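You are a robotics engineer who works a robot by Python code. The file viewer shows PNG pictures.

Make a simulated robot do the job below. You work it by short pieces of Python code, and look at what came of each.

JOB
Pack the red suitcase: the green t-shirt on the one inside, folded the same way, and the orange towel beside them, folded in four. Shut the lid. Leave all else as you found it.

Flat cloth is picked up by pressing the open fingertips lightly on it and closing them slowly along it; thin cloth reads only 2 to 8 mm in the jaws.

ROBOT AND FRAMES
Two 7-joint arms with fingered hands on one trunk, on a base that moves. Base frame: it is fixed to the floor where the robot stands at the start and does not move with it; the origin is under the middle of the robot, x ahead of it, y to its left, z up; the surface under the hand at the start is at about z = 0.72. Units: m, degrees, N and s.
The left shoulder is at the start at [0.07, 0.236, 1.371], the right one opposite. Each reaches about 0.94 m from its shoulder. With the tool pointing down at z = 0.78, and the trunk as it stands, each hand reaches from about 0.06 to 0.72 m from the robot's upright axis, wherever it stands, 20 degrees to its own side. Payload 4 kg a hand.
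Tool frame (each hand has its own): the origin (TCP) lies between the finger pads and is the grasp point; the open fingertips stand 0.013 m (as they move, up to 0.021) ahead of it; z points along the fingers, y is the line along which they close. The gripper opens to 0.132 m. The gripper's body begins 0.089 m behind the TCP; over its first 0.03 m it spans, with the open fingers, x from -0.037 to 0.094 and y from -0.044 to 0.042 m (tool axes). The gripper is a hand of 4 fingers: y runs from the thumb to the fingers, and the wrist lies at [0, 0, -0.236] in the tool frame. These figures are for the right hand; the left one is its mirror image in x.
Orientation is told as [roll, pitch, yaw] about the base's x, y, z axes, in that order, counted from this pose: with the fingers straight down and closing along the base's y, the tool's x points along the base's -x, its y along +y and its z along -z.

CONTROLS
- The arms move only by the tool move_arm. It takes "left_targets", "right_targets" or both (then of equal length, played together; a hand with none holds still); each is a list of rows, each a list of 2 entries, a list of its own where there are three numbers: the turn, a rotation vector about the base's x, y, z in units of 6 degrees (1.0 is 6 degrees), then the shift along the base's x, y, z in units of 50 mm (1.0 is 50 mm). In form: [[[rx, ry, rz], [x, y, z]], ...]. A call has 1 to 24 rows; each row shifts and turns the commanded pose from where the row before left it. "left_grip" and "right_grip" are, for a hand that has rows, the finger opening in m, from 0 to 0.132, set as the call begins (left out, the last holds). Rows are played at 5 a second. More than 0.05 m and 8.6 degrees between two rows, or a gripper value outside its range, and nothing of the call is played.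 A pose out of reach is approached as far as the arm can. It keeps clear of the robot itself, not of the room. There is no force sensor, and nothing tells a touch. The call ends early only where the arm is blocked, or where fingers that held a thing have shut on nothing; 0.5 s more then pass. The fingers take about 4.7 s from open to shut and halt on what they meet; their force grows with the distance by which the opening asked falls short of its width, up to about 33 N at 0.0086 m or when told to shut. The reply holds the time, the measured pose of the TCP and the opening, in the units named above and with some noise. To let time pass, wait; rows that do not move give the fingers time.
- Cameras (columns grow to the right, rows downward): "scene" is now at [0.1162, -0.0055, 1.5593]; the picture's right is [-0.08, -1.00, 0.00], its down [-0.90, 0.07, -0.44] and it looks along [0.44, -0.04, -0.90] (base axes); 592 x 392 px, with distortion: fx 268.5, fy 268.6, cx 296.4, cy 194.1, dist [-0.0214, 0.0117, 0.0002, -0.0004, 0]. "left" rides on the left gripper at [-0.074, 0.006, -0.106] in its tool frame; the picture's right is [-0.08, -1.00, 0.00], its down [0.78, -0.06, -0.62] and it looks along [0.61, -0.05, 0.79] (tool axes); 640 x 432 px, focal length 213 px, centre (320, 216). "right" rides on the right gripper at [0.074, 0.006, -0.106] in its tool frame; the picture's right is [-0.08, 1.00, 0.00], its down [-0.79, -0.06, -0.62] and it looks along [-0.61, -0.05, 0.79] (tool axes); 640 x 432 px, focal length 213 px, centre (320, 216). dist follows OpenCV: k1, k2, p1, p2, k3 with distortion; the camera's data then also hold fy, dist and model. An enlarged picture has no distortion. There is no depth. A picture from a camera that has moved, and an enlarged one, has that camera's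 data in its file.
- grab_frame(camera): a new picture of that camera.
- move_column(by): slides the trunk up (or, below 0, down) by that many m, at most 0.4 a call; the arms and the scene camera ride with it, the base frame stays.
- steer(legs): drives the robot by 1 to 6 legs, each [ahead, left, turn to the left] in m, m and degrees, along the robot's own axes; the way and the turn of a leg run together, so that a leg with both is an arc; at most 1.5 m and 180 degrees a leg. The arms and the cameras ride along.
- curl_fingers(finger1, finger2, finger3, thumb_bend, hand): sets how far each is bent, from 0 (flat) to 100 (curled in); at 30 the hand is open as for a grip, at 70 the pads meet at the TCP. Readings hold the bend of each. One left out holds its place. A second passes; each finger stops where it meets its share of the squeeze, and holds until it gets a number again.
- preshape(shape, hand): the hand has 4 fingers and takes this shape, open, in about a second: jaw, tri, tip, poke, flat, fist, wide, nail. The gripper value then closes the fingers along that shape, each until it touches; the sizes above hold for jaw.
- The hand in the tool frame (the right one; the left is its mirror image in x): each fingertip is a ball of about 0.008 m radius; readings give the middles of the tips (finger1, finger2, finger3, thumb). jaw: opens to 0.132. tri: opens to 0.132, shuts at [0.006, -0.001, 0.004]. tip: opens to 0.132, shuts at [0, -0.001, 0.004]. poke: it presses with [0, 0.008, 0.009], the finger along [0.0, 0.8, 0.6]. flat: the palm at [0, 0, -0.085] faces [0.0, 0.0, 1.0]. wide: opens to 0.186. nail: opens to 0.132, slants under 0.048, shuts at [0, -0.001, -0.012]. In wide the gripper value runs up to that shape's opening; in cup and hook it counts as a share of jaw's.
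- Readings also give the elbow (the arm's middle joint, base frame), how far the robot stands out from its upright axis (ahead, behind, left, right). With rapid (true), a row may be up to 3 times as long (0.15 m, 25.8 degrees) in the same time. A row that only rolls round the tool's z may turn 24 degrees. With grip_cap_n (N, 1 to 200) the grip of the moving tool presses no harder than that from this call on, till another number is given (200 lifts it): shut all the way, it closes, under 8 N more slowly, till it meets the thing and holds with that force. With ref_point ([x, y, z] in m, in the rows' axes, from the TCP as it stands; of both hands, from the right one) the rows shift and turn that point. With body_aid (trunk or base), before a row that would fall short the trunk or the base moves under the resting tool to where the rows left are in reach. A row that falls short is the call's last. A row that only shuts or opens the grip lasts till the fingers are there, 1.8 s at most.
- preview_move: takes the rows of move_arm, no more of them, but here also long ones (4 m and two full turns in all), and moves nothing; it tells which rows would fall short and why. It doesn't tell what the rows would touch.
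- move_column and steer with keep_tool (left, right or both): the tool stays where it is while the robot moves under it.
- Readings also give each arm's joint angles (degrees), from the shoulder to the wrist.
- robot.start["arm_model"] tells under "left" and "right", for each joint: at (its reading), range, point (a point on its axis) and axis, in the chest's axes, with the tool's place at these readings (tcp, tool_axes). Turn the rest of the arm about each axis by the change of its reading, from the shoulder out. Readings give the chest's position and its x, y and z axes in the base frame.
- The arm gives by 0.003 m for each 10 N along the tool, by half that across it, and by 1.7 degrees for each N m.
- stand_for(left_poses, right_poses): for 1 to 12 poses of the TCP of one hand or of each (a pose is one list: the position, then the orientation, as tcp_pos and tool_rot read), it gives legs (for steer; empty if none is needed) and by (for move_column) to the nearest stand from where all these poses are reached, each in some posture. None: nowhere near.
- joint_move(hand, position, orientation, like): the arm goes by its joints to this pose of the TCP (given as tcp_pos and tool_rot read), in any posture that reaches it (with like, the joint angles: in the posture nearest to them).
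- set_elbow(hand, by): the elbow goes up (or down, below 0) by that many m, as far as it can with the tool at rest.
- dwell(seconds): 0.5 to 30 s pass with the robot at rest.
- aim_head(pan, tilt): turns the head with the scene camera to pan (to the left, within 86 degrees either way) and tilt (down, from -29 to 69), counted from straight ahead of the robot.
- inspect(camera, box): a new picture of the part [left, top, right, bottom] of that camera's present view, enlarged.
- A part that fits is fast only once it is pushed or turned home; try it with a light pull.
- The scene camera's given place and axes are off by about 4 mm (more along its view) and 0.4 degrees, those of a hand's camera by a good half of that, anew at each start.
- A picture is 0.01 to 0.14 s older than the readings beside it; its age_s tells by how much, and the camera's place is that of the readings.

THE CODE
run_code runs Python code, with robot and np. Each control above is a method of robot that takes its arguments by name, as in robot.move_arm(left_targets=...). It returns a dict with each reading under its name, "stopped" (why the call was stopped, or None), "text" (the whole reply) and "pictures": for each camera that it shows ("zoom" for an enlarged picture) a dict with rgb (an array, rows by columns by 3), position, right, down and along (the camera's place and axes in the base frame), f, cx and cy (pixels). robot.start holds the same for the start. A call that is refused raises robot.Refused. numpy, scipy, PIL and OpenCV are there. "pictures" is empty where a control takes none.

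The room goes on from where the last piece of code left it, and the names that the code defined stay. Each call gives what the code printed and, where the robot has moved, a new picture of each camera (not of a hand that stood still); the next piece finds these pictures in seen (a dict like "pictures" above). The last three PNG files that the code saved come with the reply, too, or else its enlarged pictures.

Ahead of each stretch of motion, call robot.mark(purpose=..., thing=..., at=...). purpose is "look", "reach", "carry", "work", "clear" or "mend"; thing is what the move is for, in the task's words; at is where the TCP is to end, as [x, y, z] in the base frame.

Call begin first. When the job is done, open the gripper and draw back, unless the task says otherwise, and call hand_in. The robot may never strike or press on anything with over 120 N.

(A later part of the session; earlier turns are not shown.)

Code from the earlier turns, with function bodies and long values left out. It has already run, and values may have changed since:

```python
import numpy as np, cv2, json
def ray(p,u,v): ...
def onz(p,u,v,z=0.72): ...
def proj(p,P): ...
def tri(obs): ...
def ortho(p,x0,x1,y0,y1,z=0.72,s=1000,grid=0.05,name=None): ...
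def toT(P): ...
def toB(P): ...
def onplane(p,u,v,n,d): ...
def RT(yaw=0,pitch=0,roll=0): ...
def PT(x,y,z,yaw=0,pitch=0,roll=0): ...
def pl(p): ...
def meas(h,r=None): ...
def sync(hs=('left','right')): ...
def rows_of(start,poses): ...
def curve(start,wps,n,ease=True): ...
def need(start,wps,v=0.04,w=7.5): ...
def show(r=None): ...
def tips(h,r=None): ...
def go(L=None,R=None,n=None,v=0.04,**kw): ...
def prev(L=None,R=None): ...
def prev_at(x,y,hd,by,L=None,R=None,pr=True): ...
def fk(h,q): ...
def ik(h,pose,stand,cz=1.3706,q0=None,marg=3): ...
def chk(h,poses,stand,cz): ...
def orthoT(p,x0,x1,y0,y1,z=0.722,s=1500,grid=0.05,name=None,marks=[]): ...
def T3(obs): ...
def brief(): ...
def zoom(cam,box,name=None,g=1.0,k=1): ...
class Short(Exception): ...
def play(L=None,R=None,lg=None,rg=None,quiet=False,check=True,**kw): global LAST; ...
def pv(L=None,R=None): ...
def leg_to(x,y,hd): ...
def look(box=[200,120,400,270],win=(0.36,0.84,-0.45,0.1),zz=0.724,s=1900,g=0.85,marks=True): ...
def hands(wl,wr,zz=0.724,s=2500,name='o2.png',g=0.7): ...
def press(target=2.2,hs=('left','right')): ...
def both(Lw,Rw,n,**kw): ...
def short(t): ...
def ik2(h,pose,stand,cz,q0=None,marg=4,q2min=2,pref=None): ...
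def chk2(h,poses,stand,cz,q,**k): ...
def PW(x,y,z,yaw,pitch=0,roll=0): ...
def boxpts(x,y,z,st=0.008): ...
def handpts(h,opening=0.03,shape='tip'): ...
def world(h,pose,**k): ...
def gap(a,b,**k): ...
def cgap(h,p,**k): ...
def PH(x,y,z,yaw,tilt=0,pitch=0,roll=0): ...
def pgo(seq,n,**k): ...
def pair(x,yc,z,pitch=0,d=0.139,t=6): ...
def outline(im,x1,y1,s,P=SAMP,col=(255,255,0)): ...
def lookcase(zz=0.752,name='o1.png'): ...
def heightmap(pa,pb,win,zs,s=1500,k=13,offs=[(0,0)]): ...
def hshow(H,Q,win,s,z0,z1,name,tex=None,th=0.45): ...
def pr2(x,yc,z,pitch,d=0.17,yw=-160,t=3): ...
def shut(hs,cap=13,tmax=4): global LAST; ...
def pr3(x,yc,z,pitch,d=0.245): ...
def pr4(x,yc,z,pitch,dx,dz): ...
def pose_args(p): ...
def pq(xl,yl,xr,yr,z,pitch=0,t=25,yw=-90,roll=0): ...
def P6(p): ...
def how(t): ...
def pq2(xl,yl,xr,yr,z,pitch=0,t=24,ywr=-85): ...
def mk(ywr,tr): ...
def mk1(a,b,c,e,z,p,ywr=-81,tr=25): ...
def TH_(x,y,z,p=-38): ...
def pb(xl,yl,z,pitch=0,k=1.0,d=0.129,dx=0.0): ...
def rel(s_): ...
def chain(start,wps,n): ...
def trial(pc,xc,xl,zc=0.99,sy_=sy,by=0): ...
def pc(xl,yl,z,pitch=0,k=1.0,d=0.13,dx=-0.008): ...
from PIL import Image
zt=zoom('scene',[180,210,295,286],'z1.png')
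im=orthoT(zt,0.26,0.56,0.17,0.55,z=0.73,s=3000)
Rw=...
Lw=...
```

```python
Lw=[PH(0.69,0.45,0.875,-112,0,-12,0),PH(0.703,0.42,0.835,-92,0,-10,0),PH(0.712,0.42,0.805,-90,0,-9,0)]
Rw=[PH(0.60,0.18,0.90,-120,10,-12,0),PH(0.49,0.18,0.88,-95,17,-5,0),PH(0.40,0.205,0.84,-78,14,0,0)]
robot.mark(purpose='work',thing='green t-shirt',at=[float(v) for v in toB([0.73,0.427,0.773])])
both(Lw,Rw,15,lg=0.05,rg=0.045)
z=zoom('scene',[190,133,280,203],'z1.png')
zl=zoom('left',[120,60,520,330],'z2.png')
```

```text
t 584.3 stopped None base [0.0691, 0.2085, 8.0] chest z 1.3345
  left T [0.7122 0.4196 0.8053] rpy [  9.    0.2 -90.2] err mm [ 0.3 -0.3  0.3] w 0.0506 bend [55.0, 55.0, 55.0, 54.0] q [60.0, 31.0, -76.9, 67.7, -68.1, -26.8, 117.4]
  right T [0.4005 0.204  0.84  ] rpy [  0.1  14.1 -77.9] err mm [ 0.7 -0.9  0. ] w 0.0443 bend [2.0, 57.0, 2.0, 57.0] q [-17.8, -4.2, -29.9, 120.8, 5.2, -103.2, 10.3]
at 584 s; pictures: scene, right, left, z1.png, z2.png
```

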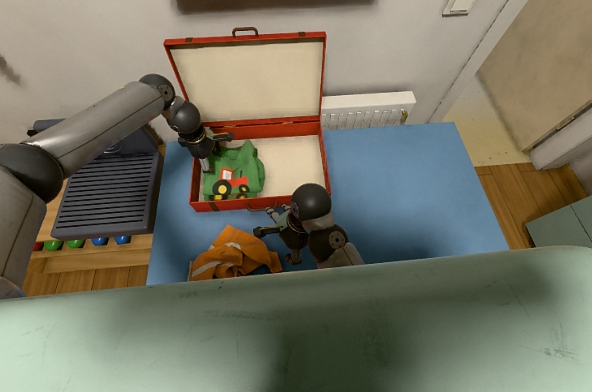

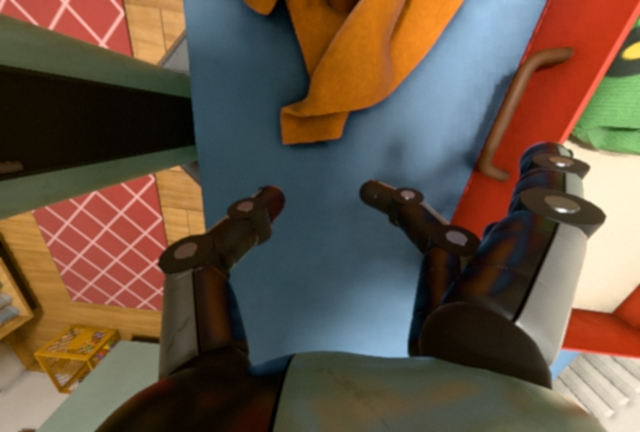

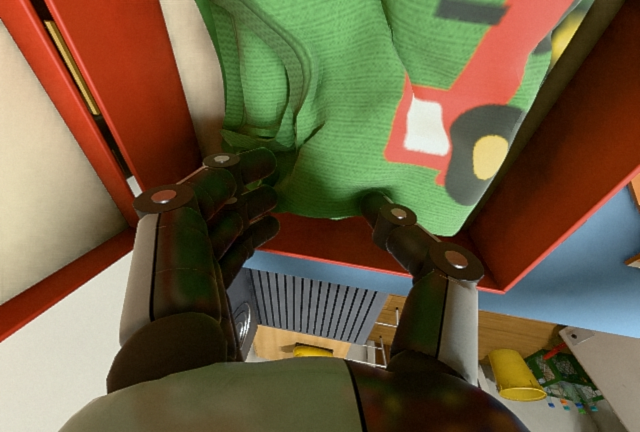

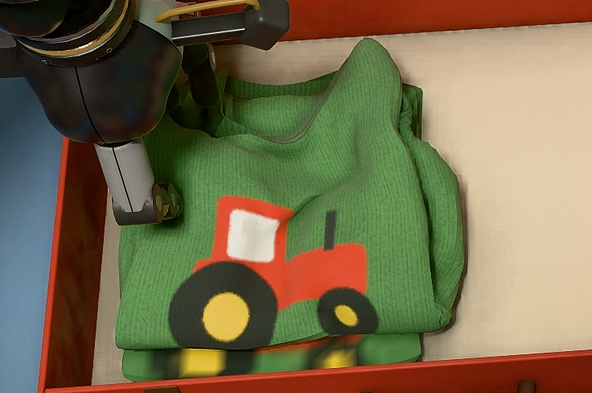

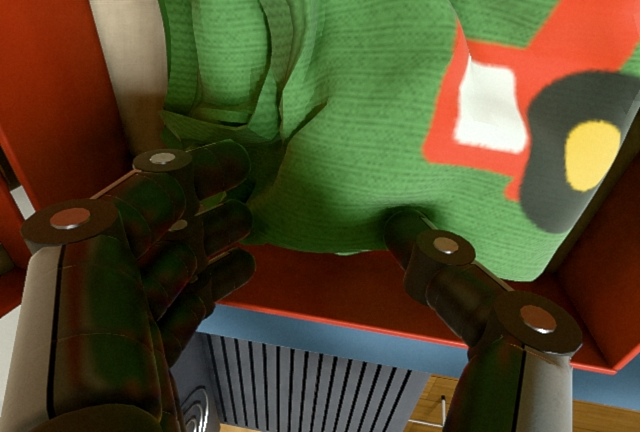

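```python
go([PH(0.716,0.423,0.785,-90,0,-6,0),PH(0.724,0.427,0.772,-90,0,-3,0)],None,n=6,lg=0.07,quiet=True); brief()
zl=zoom('left',[120,60,520,330],'z2.png')
robot.mark(purpose='clear',thing='green t-shirt',at=[float(v) for v in toB([0.60,0.44,0.88])])
go([PH(0.724,0.427,0.81,-90,0,-4,0),PH(0.69,0.435,0.86,-105,0,-8,0),PH(0.60,0.45,0.885,-140,0,-6,0)],None,n=10)
zc=lookcase(0.765)
z=zoom('scene',[190,133,280,203],'z1.png')
```

```text
585.9  | l cmd z 0.7720 dz 1.9 tipz [4.7 5.1 5.2 3.7] tipy [ 43.1  42.3  43.1 -47.2] w 0.0722 | r cmd z 0.8400 dz 0.1 tipz [-12.    4.8 -13.2   3.9] tipy [102.   29.8 101.7 -31.8] w 0.0443
t 589.3 stopped None base [0.0691, 0.2085, 8.0] chest z 1.334
  left T [0.599  0.4494 0.8862] rpy [   3.7    4.6 -140.1] err mm [-0.9 -0.8  1.2] w 0.0682 bend [49.0, 49.0, 49.0, 50.0] q [74.4, 48.7, -93.3, 103.7, -74.1, -18.4, 92.6]
  right T [0.4004 0.2042 0.8401] rpy [  0.2  14.  -77.9] err mm [ 0.5 -0.7  0.1] w 0.0443 bend [2.0, 57.0, 2.0, 57.0] q [-17.7, -4.3, -29.9, 120.8, 5.2, -103.3, 10.3]
at 589 s; pictures: scene, left, z2.png, o1.png, z1.png
```

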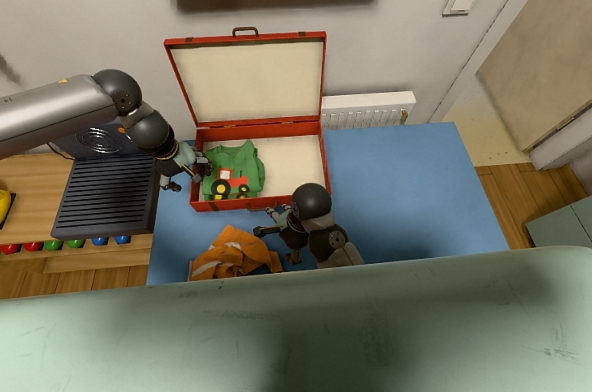

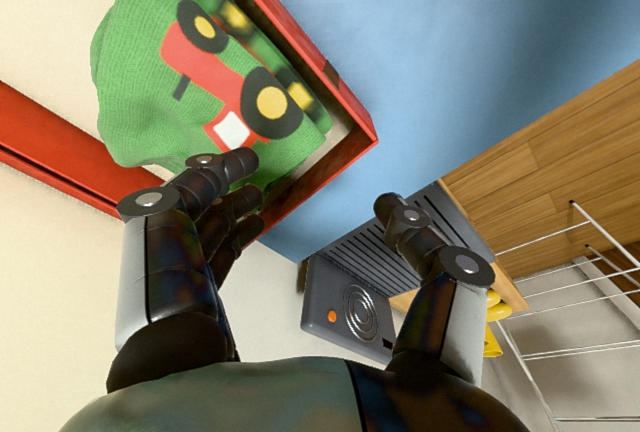

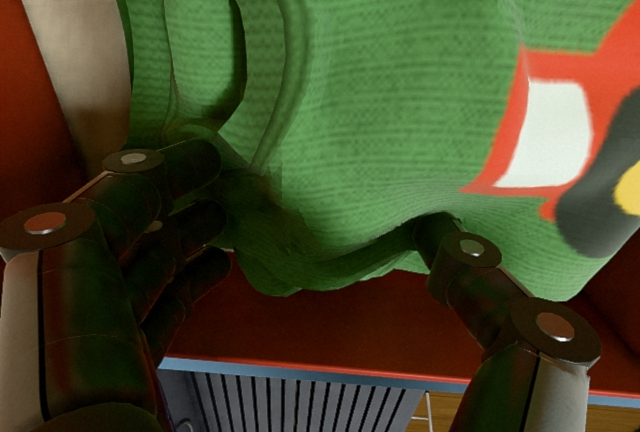

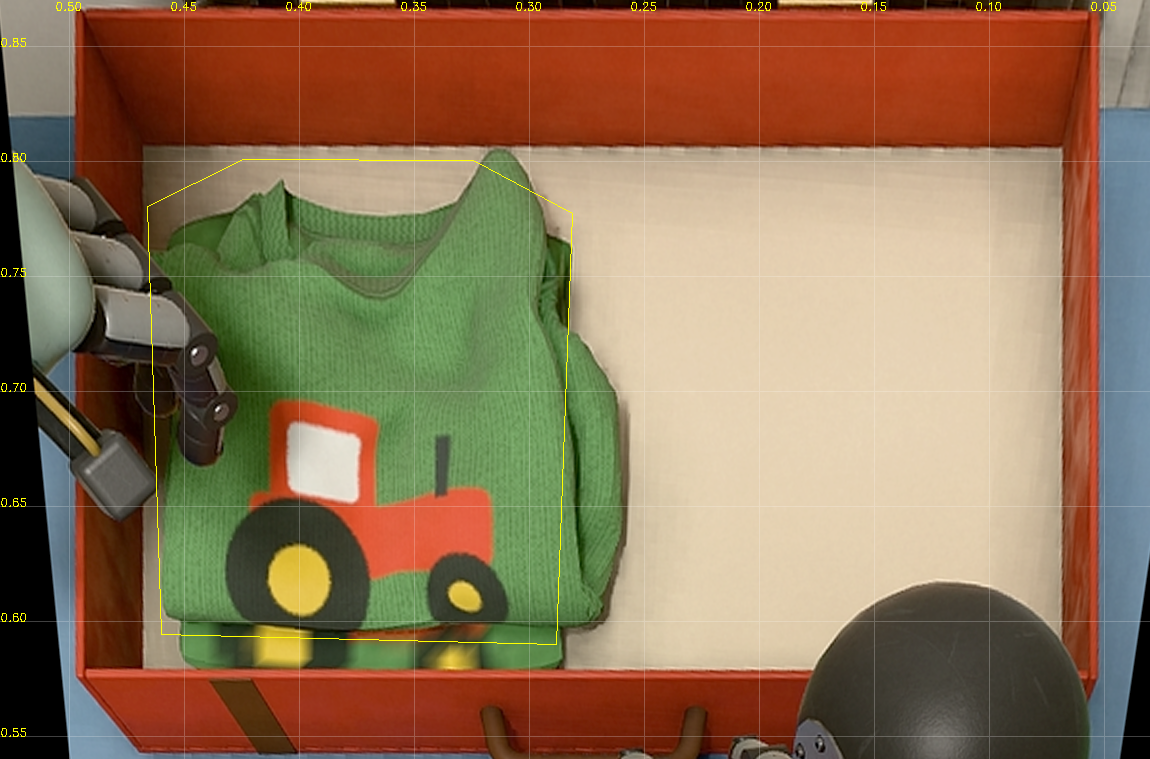

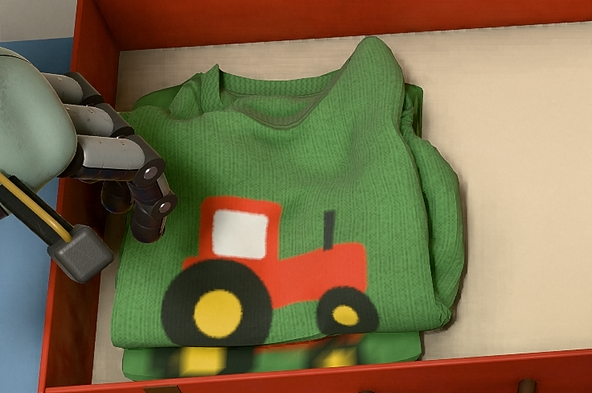

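```python
zl=zoom('left',[80,0,380,202],'z3.png')
print('cab',T3([(z,203,199),(zl,(204-80)*640/300,127*640/300)]))
zt=zoom('scene',[235,235,295,275],'z1.png')
zr=zoom('right',[230,0,470,162],'z2.png')
for n_ in ('z1.png','z2.png'):
    im=Image.open(n_); a=np.array(im); Image.fromarray((255*(a/255)**0.7).astype(np.uint8)).resize((im.width*2,im.height*2),Image.LANCZOS).save(n_)
```

```text
cab (array([0.6158, 0.3771, 0.8808]), array([0.0043, 0.0043]))
at 589 s; pictures: z3.png, z1.png, z2.png
```

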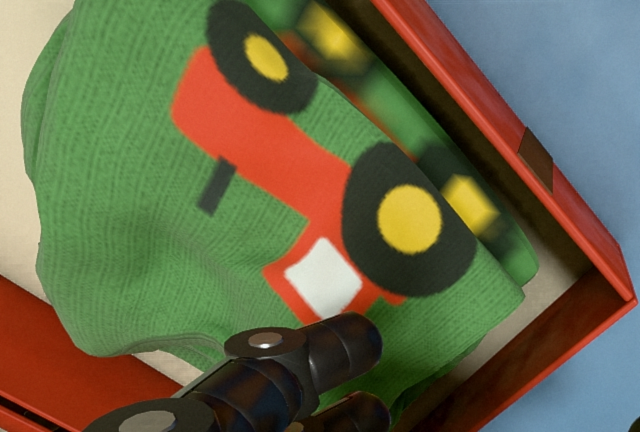

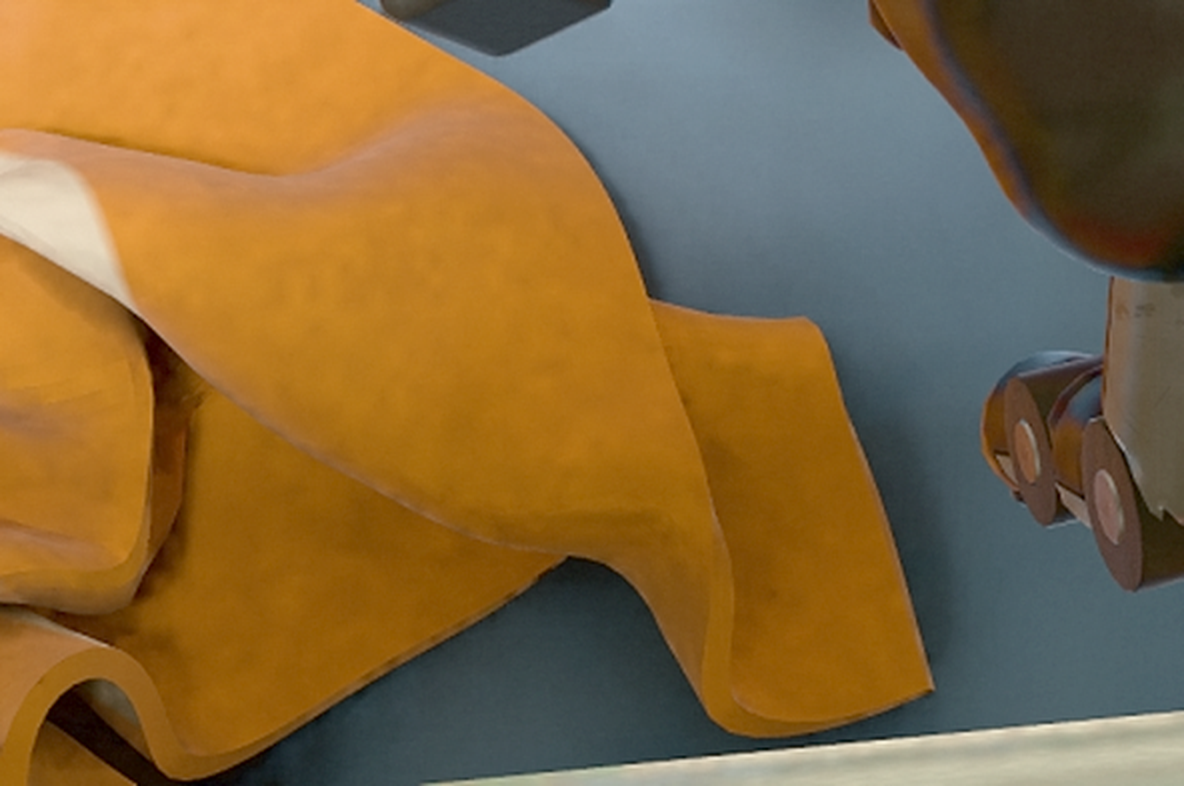

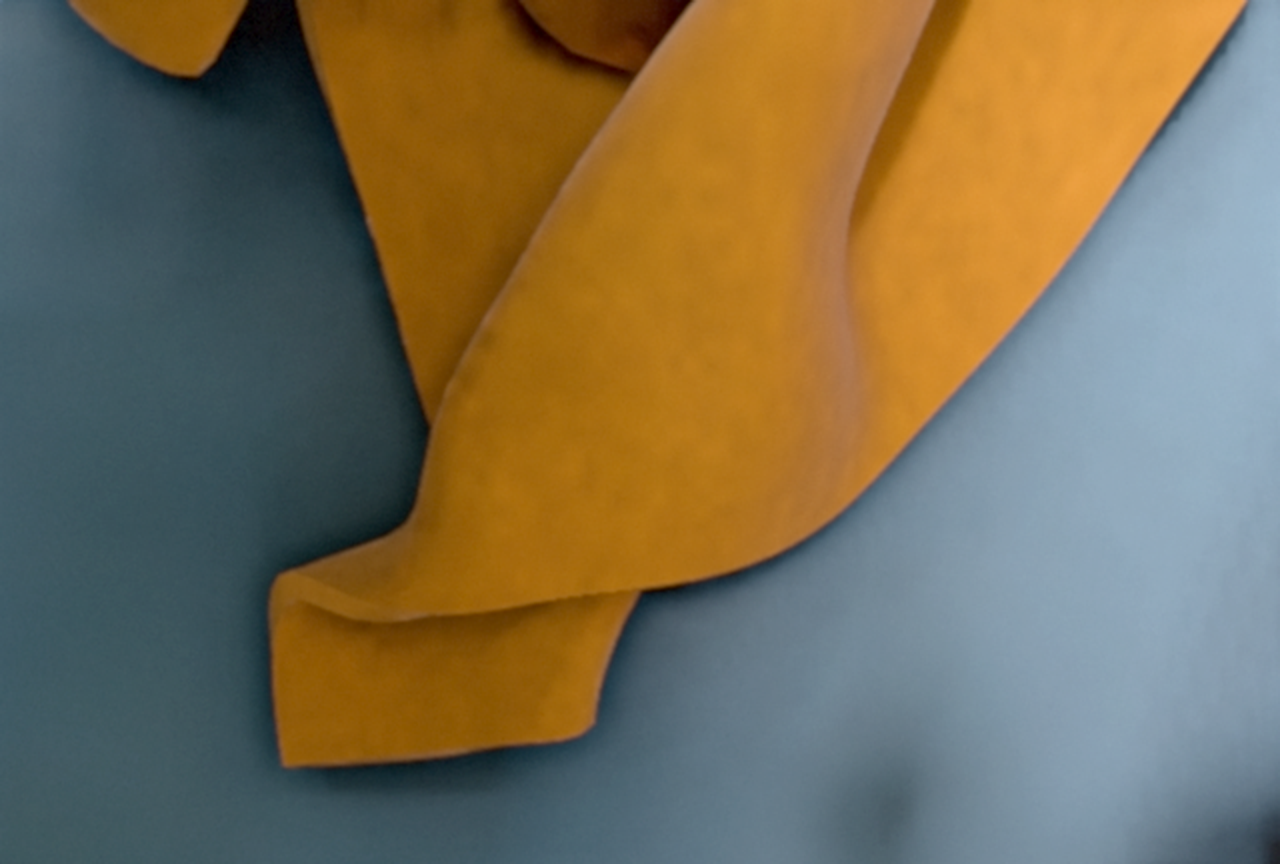

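```python
for nm,a,b in (('B',(932,688),(285,768)),('far',(812,318),(592,730)),('mid edge',(875,480),(465,752)),('U',(735,730),(275,590)),('top edge',(728,560),(390,618)),('under',(570,555),(415,520)),('low1',(190,778),(280,-30))):
    print(nm,T3([(zt,a[0]/2,a[1]/2),(zr,b[0]/2,b[1]/2)]))
print('cab',T3([(z,203,199),(zl,300,322)]), T3([(z,281,205),(zl,263,272)]),T3([(z,216,311),(zl,409,220)]))
```

```text
B (array([0.3578, 0.2222, 0.7245]), array([0.0001, 0.0001]))
far (array([0.4172, 0.2373, 0.715 ]), array([0.0004, 0.0004]))
mid edge (array([0.3923, 0.2292, 0.711 ]), array([0.0003, 0.0003]))
U (array([0.354 , 0.2526, 0.7244]), array([0.0011, 0.0011]))
top edge (array([0.3767, 0.2512, 0.7354]), array([0.0006, 0.0006]))
under (array([0.3792, 0.2706, 0.7376]), array([0.0031, 0.0031]))
low1 (array([0.3518, 0.3308, 0.743 ]), array([0.0025, 0.0025]))
cab (array([0.6398, 0.3868, 0.8506]), array([0.0002, 0.0002])) (array([0.6715, 0.3599, 0.7927]), array([0.0018, 0.0018])) (array([0.6113, 0.3945, 0.7849]), array([0.0026, 0.0026]))
at 589 s; pictures: none, as the robot has not moved
```

```python
Lw=[PH(0.53,0.42,0.86,-180,0,0,0),PH(0.487,0.372,0.805,150,0,0,1.5)]
Rw=[PH(0.392,0.222,0.81,-77,12,0,1),PH(0.385,0.235,0.775,-76,10,0,1.5)]
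print(how(pv(Lw,Rw)), gap(Lw[-1],Rw[-1],opening=0.04,shape='tip'),[round(cgap('left',p,opening=0.06,shape='tip'),3) for p in Lw],cgap('right',Rw[-1],opening=0.04,shape='tip'))
Lf=PH(0.489,0.372,0.738,150,0,0,1.5); Rf=PH(0.385,0.2385,0.738,-76,10,0,1.5)
print(gap(Lf,Rf,opening=0.035,shape='tip'),how(pv(Lw+[Lf],Rw+[Rf])))
```

```text
OK 0.0004956234900554835 [np.float64(0.061), np.float64(0.039)] 0.056527117417420426
0.00042970446503164605 OK
at 589 s; pictures: scene
```

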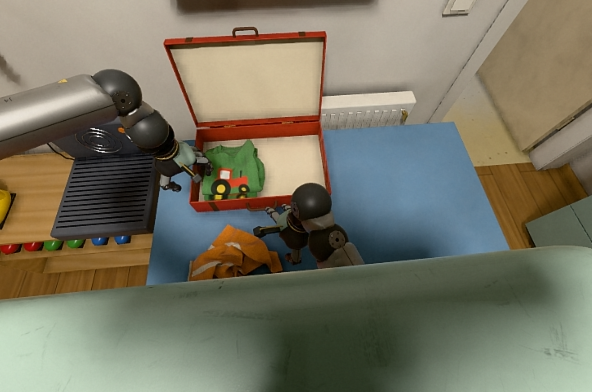

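```python
for p in ((0.365,0.185,0.77),(0.36,0.17,0.78),(0.37,0.17,0.78)):
    R2=PH(*p,-82,8,0,0); print(p,round(gap(Lf,R2,opening=0.035,shape='tip'),3),how(pv(None,Rw+[Rf,R2])))
Lh=PH(0.515,0.43,0.85,165,0,0,1)
print(gap(Lh,Rf,opening=0.04,shape='tip'),cgap('left',Lh,opening=0.06,shape='tip'))
robot.mark(purpose='reach',thing='orange towel',at=[float(v) for v in Rf[0]])
LAST=robot.preshape(shape='tip',hand='left')
both([PH(0.555,0.44,0.875,-170,0,-3,0),Lh],[PH(0.392,0.222,0.80,-77,12,0,1),PH(0.385,0.2365,0.757,-76,10,0,1.5)],10,lg=0.034,rg=0.028)
hands((0.47,0.38),(0.385,0.24),zz=0.729,s=3000)
zl=zoom('left',[160,0,480,216],'z1.png')
```

```text
(0.365, 0.185, 0.77) 0.038 OK
(0.36, 0.17, 0.78) 0.056 OK
(0.37, 0.17, 0.78) 0.056 OK
0.07083114319693083 0.054348726893983755
t 592.7 stopped None base [0.0691, 0.2085, 8.0] chest z 1.335
  left T [0.5143 0.4292 0.8505] rpy [  1.1   0.2 164.9] err mm [-0.6 -0.9  0.5] w 0.0364 bend [3.0, 61.0, 3.0, 58.0] q [75.2, 49.2, -104.0, 112.3, -68.9, -17.8, 45.6]
  right T [0.3856 0.2355 0.7574] rpy [  1.5   9.9 -76.2] err mm [ 0.8 -0.9  0.4] w 0.0275 bend [1.0, 62.0, 1.0, 61.0] q [-14.7, 1.2, -39.5, 107.1, 5.8, -89.3, 18.9]
at 593 s; pictures: scene, right, left, o2.png, z1.png
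```

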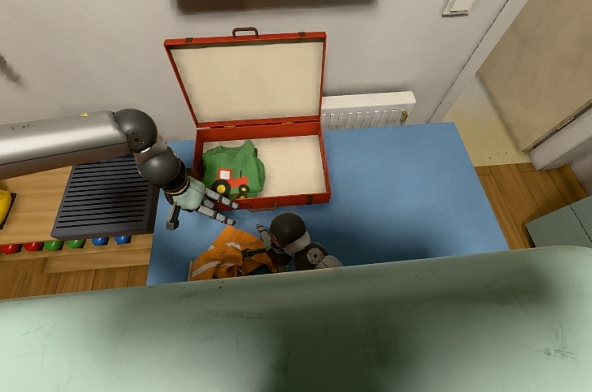

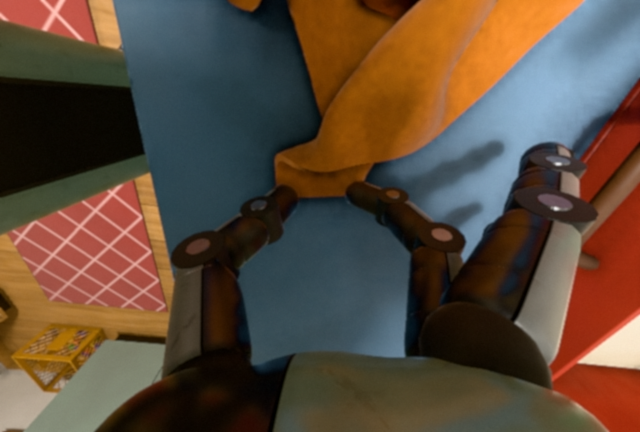

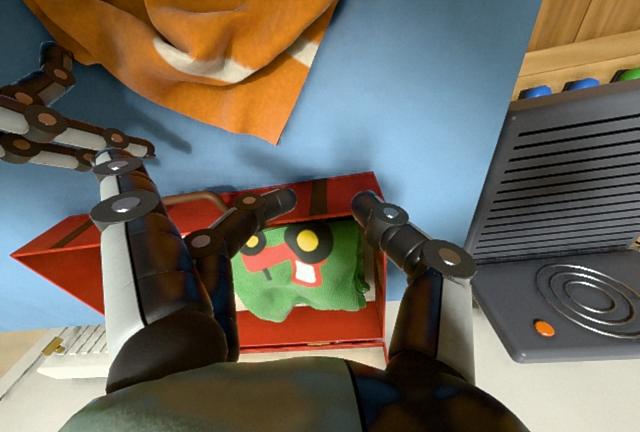

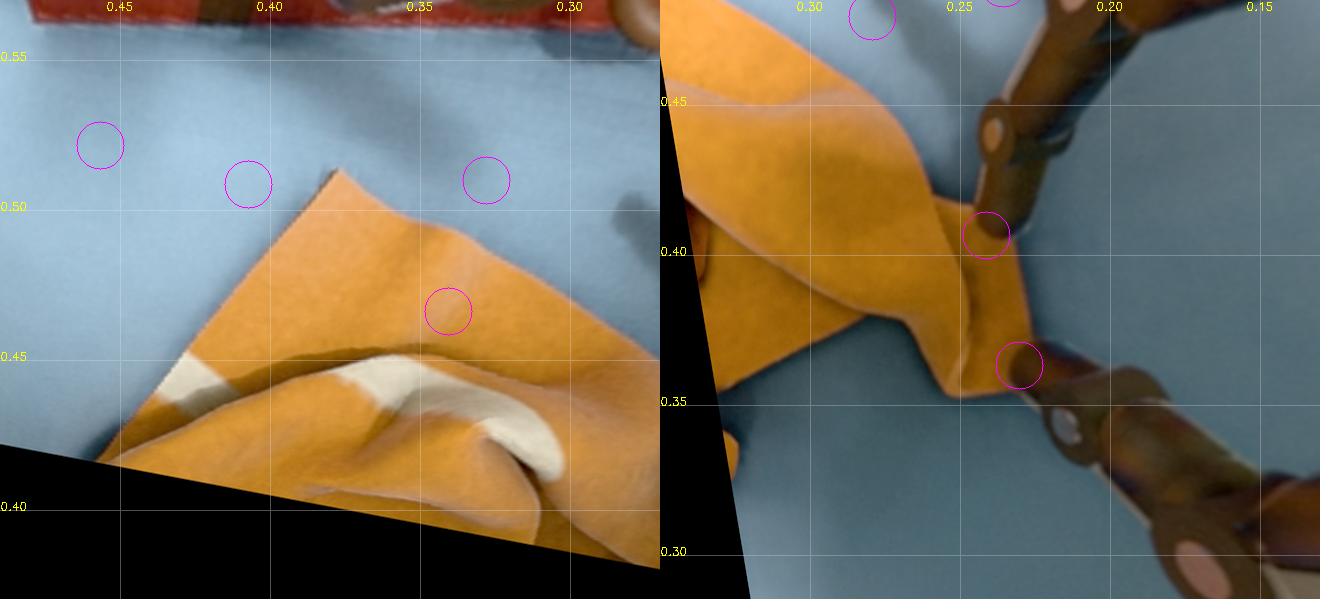

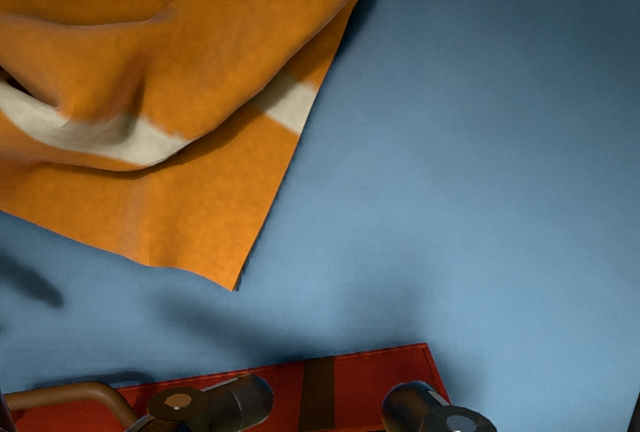

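```python
go(None,[PH(0.3855,0.240,0.745,-77,8,0,1.5),PH(0.3855,0.240,0.738,-77,8,0,1.5)],n=3,quiet=True); brief()
press(2.3,hs=('right',))
shut(['right'],cap=14)
zr=zoom('right',[220,90,420,225],'z2.png')
```

```text
593.8  | l cmd z 0.8500 dz 0.8 tipz [-10.    4.4  -9.2   3.2] tipy [ 99.5  24.   99.3 -27. ] w 0.0365 | r cmd z 0.7380 dz 1.5 tipz [-12.    5.  -12.2   2.8] tipy [102.   21.4 102.7 -23. ] w 0.0279
596.3  | l cmd z 0.8500 dz 0.7 tipz [-10.    4.4  -9.2   3.2] tipy [ 99.5  24.   99.3 -27. ] w 0.0365 | r cmd z 0.7380 dz 0.9 tipz [-2.9  4.7 -2.9  3.2] tipy [90.3  8.4 90.7 -3. ] w 0.0000
at 596 s; pictures: scene, right, z2.png
```

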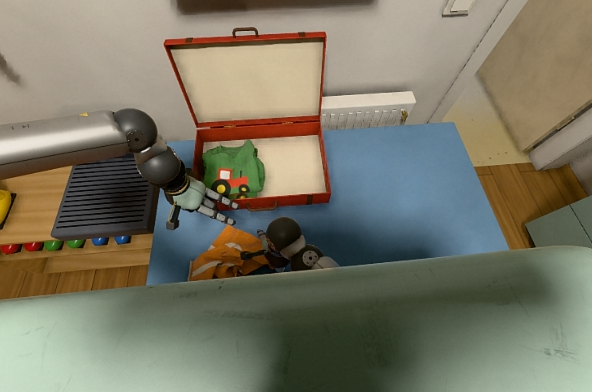

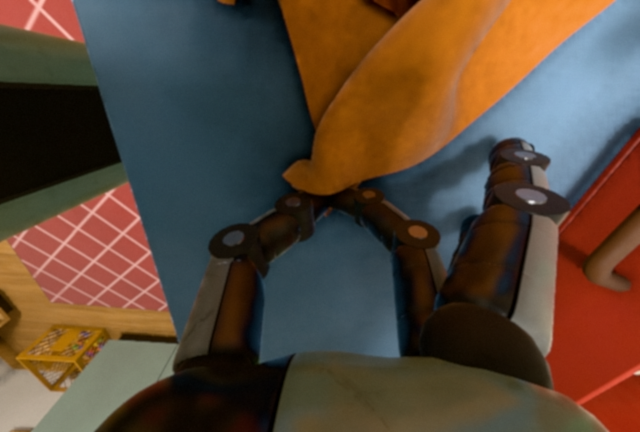

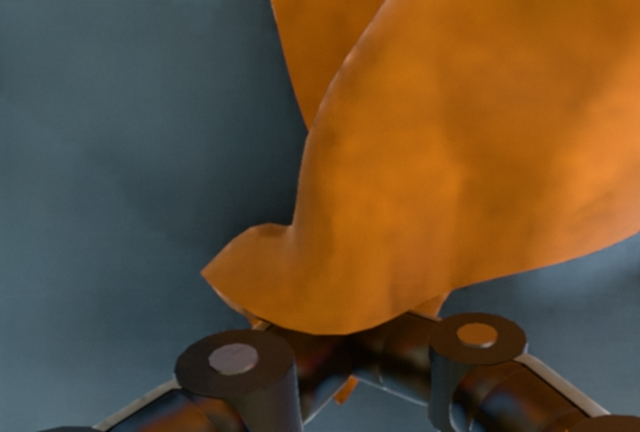

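```python
robot.mark(purpose='work',thing='orange towel',at=[float(v) for v in toB([0.37,0.17,0.78])])
go(None,[PH(0.384,0.232,0.752,-77,8,0,1),PH(0.38,0.212,0.765,-78,8,0,0.5)],n=4,quiet=True); brief()
zr=zoom('right',[220,90,420,225],'z2.png')
zl=zoom('left',[0,0,240,162],'z1.png')
```

```text
597.6  | l cmd z 0.8500 dz 0.7 tipz [-10.    4.4  -9.2   3.2] tipy [ 99.5  24.   99.3 -27. ] w 0.0365 | r cmd z 0.7650 dz -0.6 tipz [3.  4.7 4.1 3.8] tipy [78.4  8.4 76.3 -3.7] w 0.0000
at 598 s; pictures: scene, right, z2.png, z1.png
```

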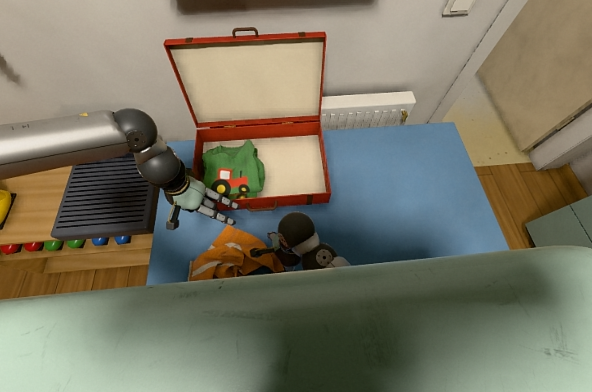

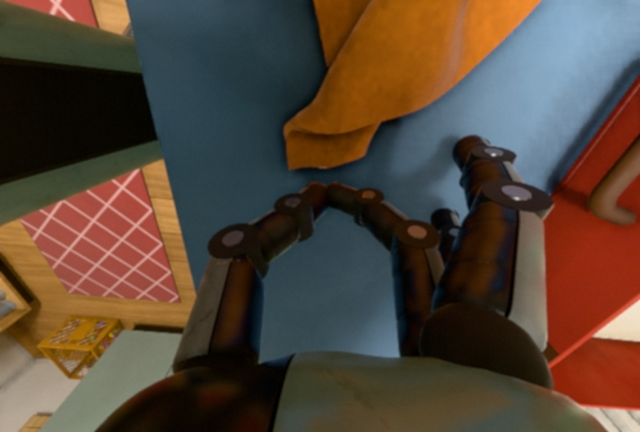

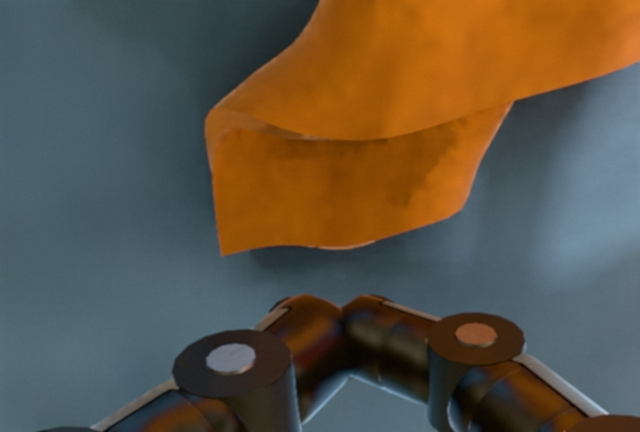

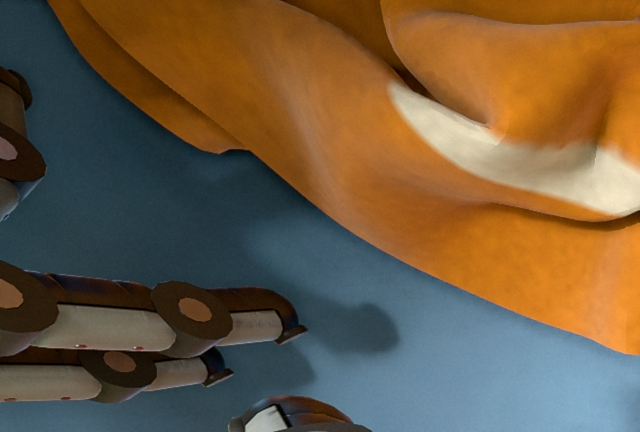

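```python
zl=zoom('left',[180,60,340,168],'z1.png')
zt=zoom('scene',[210,215,255,245],'z2.png')
pr_=robot.grab_frame(camera='right')['pictures']['right']; print(proj(pr_,np.array([toB([0.51,0.38,0.73])])))
```

```text
[[ 703.1595 -181.8122]]
at 598 s; pictures: z1.png, z2.png
```

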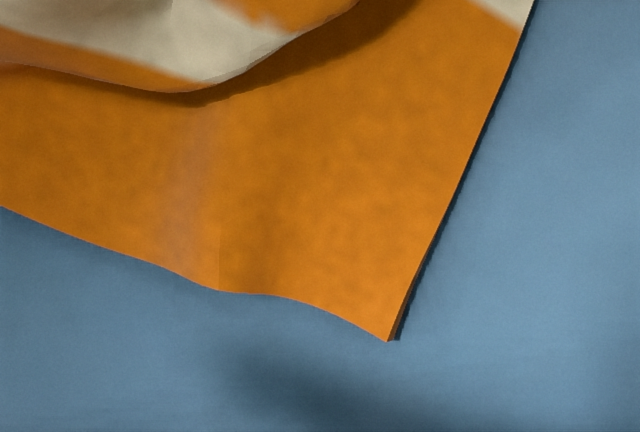

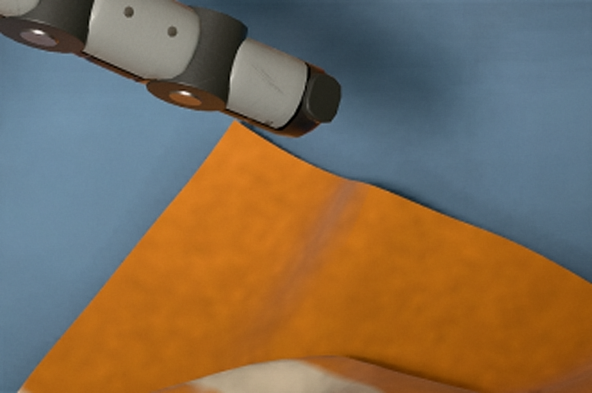

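```python
print('A',T3([(zt,235,121),(zl,388,342)]))
print('ridge',T3([(zt,352,181),(zl,212,289)]))
print('stripe', toT(onz(zl,523,28,0.727)))
for zz in (0.727,):
    print(toT(onz(zl,388,342,zz)),toT(onz(zl,0,207,zz)),toT(onz(zl,150,263,zz)))
```

```text
A (array([0.5101, 0.3813, 0.7371]), array([0.0021, 0.0021]))
ridge (array([0.4861, 0.3498, 0.7544]), array([0.0015, 0.0015]))
stripe [0.4534 0.4289 0.727 ]
[0.5155 0.378  0.727 ] [0.4656 0.2924 0.727 ] [0.4848 0.3233 0.727 ]
at 598 s; pictures: none, as the robot has not moved
```

```python
Lw=[PH(0.49,0.385,0.815,154,0,0,1.5),PH(0.4775,0.357,0.772,150,0,0,1.5)]
Rw=[PH(0.375,0.17,0.785,-82,8,0,0),PH(0.37,0.14,0.80,-85,8,0,0)]
print([round(gap(a,b,opening=0.04,shape='tip'),3) for a,b in zip(Lw,Rw)],gap(PH(0.4775,0.357,0.745,150,0,0,1.5),Rw[-1],opening=0.04,shape='tip'))
robot.mark(purpose='reach',thing='orange towel',at=[float(v) for v in toB([0.4775,0.357,0.746])])
both(Lw,Rw,7,lg=0.026,rg=0.04)
hands((0.47,0.36),None,zz=0.745,s=3000)
zl=zoom('left',[200,80,440,242],'z1.png')
```

```text
[np.float64(0.06), np.float64(0.072)] 0.08191180298376827
t 599.5 stopped None base [0.0691, 0.2085, 8.0] chest z 1.3347
  left T [0.4768 0.3554 0.773 ] rpy [  1.2   0.1 150.1] err mm [-0.4 -1.7  1. ] w 0.0252 bend [2.0, 62.0, 1.0, 62.0] q [67.3, 36.2, -109.4, 106.2, -61.6, -25.6, 36.4]
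  right T [0.3698 0.1392 0.8002] rpy [  0.    8.  -84.9] err mm [-0.1 -0.8  0.2] w 0.0403 bend [0.0, 58.0, 0.0, 58.0] q [-23.2, 6.7, -30.4, 123.3, 8.8, -96.6, 16.6]
at 599 s; pictures: scene, right, left, o2.png, z1.png
```

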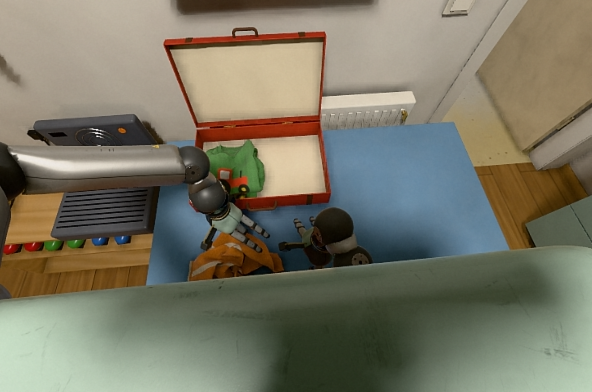

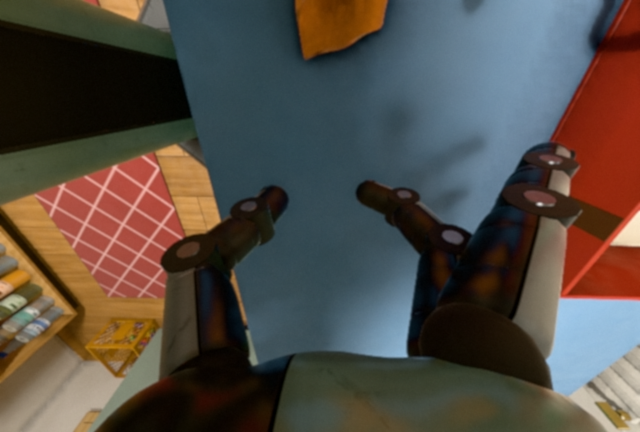

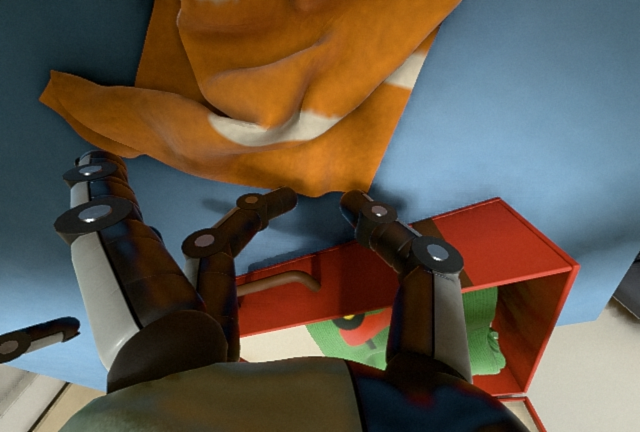

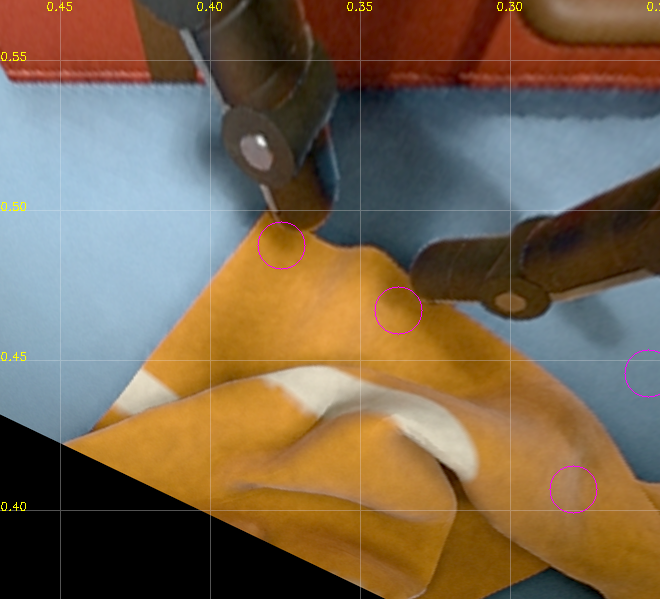

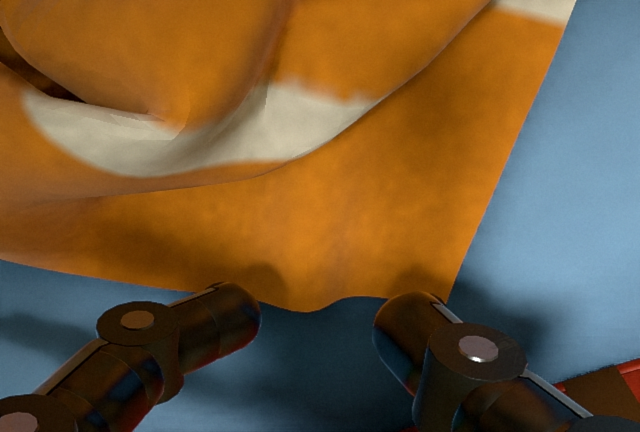

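```python
go([PH(0.477,0.355,0.752,150,0,0,1.5),PH(0.477,0.355,0.7375,150,0,0,1.5)],None,n=4,quiet=True); brief()
press(2.6,hs=('left',))
shut(['left'],cap=14)
zl=zoom('left',[200,80,440,242],'z1.png')
```

```text
600.8  | l cmd z 0.7375 dz 1.4 tipz [-11.6   5.6 -11.8   3.7] tipy [101.5  20.8 103.7 -23.7] w 0.0252 | r cmd z 0.8000 dz 0.2 tipz [-11.7   4.9 -12.5   2.9] tipy [103.3  27.7 103.6 -30.2] w 0.0403
601.2  | l cmd z 0.7358 dz 2.6 tipz [-11.6   5.6 -11.8   3.7] tipy [101.5  20.8 103.7 -23.7] w 0.0254 | r cmd z 0.8000 dz 0.2 tipz [-11.7   4.9 -12.5   2.9] tipy [103.3  27.7 103.6 -30.2] w 0.0403
603.2  | l cmd z 0.7358 dz 2.8 tipz [-3.5  6.7 -2.2  3.9] tipy [ 92.    7.7  91.9 -11.1] w 0.0000 | r cmd z 0.8000 dz 0.3 tipz [-11.7   4.9 -12.5   2.9] tipy [103.3  27.7 103.6 -30.2] w 0.0403
at 603 s; pictures: scene, left, z1.png
```

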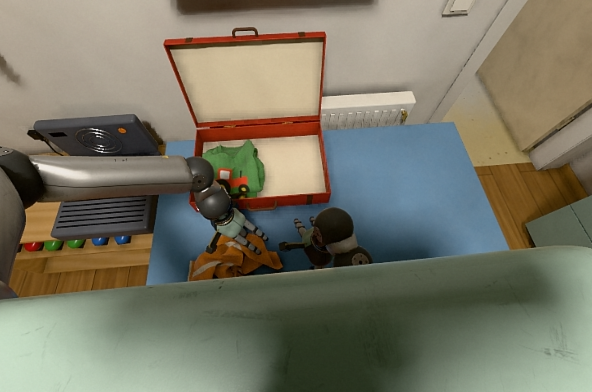

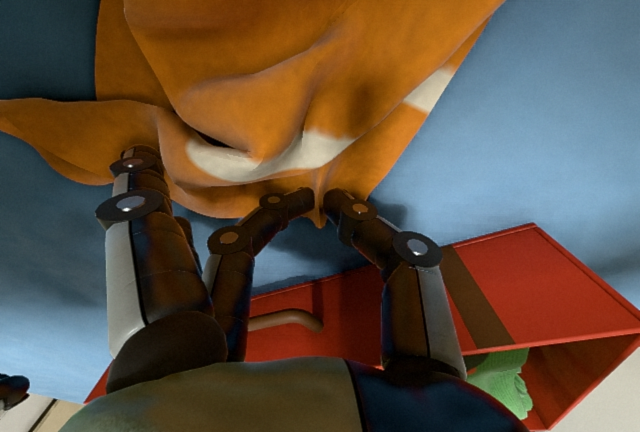

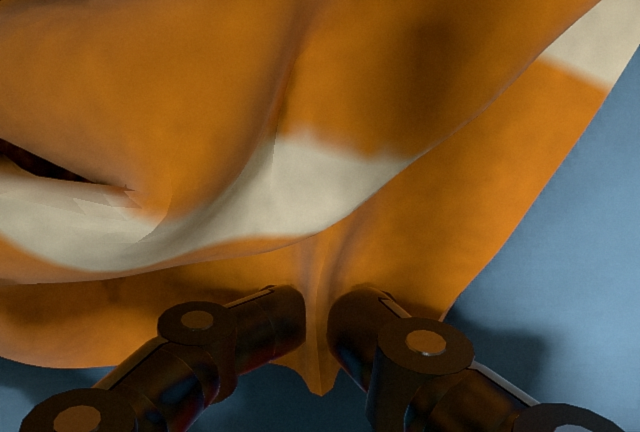

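```python
robot.mark(purpose='work',thing='orange towel',at=[float(v) for v in toB([0.48,0.41,0.90])])
Lw=[PH(0.478,0.36,0.77,151,0,-2,1),PH(0.482,0.385,0.84,160,0,-12,0),PH(0.485,0.41,0.90,170,0,-25,0)]
print([round(cgap('left',p,opening=0.005,shape='tip'),3) for p in Lw])
go(Lw,None,n=9)
zt=zoom('scene',[170,190,320,290],'z1.png')
im=Image.open('z1.png'); im.resize((im.width*2,im.height*2),Image.LANCZOS).save('z1.png')
```

```text
[np.float64(0.053), np.float64(0.077), np.float64(0.116)]
t 605.7 stopped None base [0.0691, 0.2085, 8.0] chest z 1.3354
  left T [0.4845 0.4094 0.9011] rpy [ -4.5  24.8 168.9] err mm [-0.4 -0.6  1.1] w 0.0 bend [27.0, 70.0, 27.0, 70.0] q [73.3, 53.0, -107.3, 137.2, -69.6, -54.0, 67.6]
  right T [0.3699 0.139  0.8002] rpy [  0.    7.9 -84.9] err mm [ 0.  -1.   0.2] w 0.0403 bend [0.0, 58.0, 0.0, 58.0] q [-23.2, 6.6, -30.3, 123.2, 8.8, -96.5, 16.4]
at 606 s; pictures: scene, left, z1.png
```

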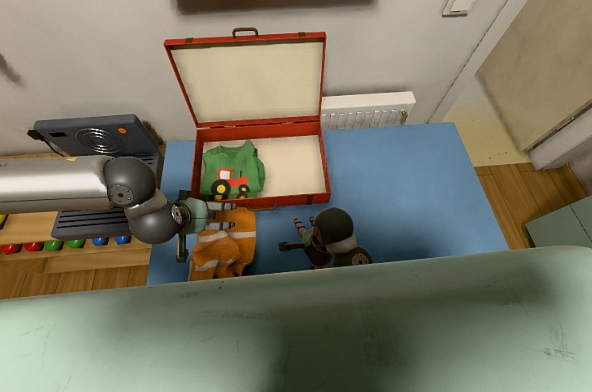

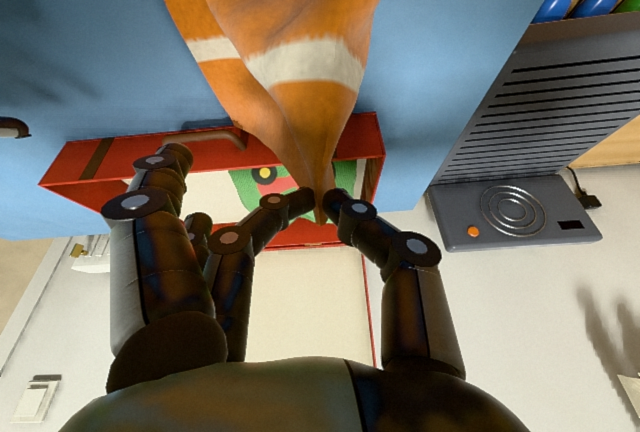

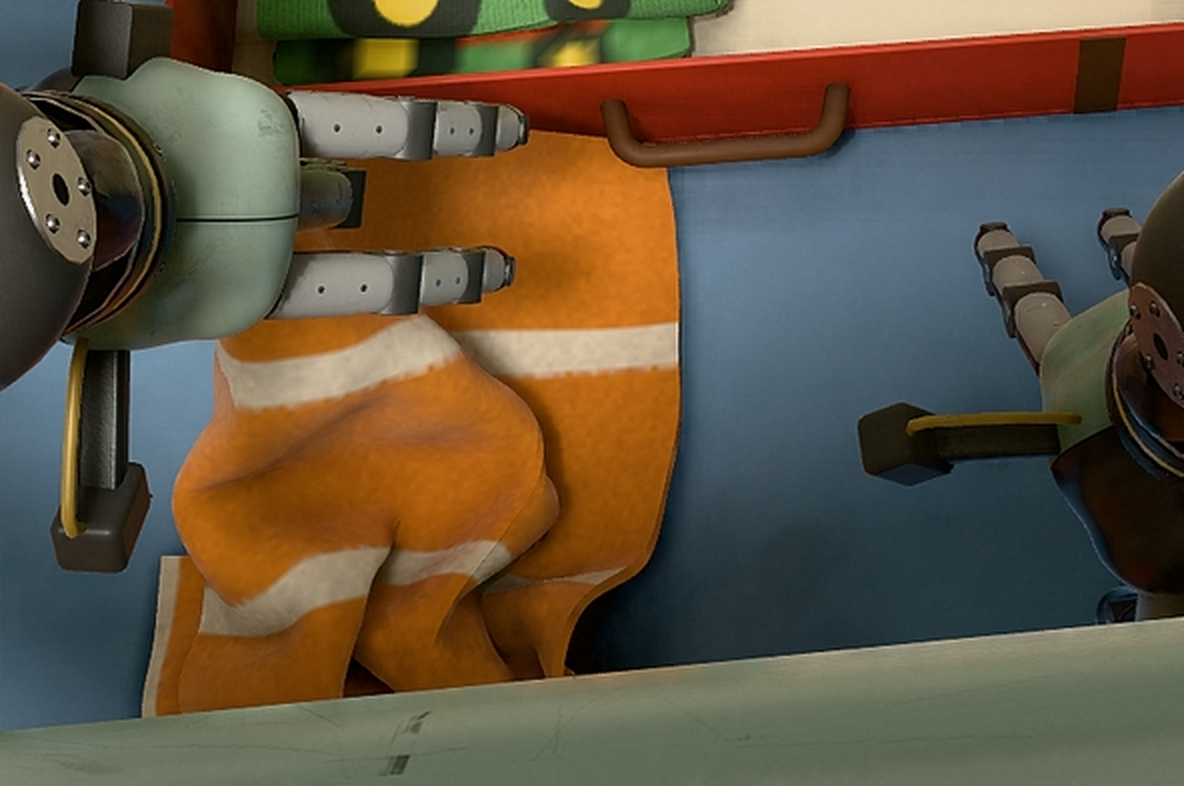

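```python
for fin in ((0.50,0.33,1.22,-170,-60),(0.47,0.33,1.22,-170,-50),(0.50,0.28,1.22,-165,-65),(0.52,0.25,1.25,-165,-70),(0.47,0.38,1.10,180,-45)):
    x,y,z_,yw,pt=fin
    Lw=[PH(0.47,0.41,0.97,175,0,-32,0),PH(0.465,0.39,1.08,180,0,-42,0),PH(x,y,z_,yw,0,pt,0)]
    print(fin,how(pv(Lw,None)))
print([l for l in LAST['text'].split('\n')][:40])
```

```text
(0.5, 0.33, 1.22, -170, -60) ('1, 2, 3', 'joint 4, 5 at its end ', '0.035')
(0.47, 0.33, 1.22, -170, -50) ('1, 2, 3', 'joint 4, 5 at its end ', '0.035')
(0.5, 0.28, 1.22, -165, -65) ('1, 2, 3', 'joint 4, 5 at its end ', '0.035')
(0.52, 0.25, 1.25, -165, -70) ('1, 2, 3', 'joint 4, 5 at its end ', '0.035')
(0.47, 0.38, 1.1, 180, -45) ('1, 2, 3', 'joint 4, 5 at its end ', '0.035')
['t: 605.7', 'left_tcp_pos: [0.422, 0.4736, 0.9011]', 'left_tool_rot: [-4.5, 24.8, 177.0]', 'left_gripper_width: 0.0', 'left_shape: tip', 'left_bend: [27.0, 70.0, 27.0, 70.0]', 'left_fingertips: [[-0.0231, 0.078, 0.0036], [0.0005, 0.0077, 0.0067], [0.0228, 0.0777, 0.0043], [-0.0003, -0.0111, 0.0039]]', 'left_joint angles: [73.3, 53.0, -107.3, 137.2, -69.6, -54.0, 67.6]', 'left_elbow: [0.2849, 0.7399, 1.2599]', 'right_tcp_pos: [0.3466, 0.1897, 0.8002]', 'right_tool_rot: [0.0, 7.9, -76.8]', 'right_gripper_width: 0.0403', 'right_shape: tip', 'right_bend: [0.0, 58.0, 0.0, 58.0]', 'right_fingertips: [[0.0228, 0.1033, -0.0117], [0.0001, 0.0277, 0.0049], [-0.0225, 0.1036, -0.0125], [0.0, -0.0302, 0.0029]]', 'right_joint angles: [-23.2, 6.6, -30.3, 123.2, 8.8, -96.5, 16.4]', 'right_elbow: [0.0632, -0.0542, 1.0061]', "left joints allow a turn about the tool's z of: [250.0, -100.0]", 'trunk travel left (down, up): [-0.814, 0.126]', 'robot x, y, heading: [0.0691, 0.2085, 8.0]', 'stands out: [0.41, 0.29, 0.57, 0.33]', 'chest position: [0.0699, 0.2105, 1.3354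]', 'chest axes: [[0.9899, 0.1415, -0.0017], [-0.1416, 0.9899, -0.0008], [0.0016, 0.001, 1.0]]', 'head pan, tilt: [-4.7, 63.9]']
at 606 s; pictures: scene
```

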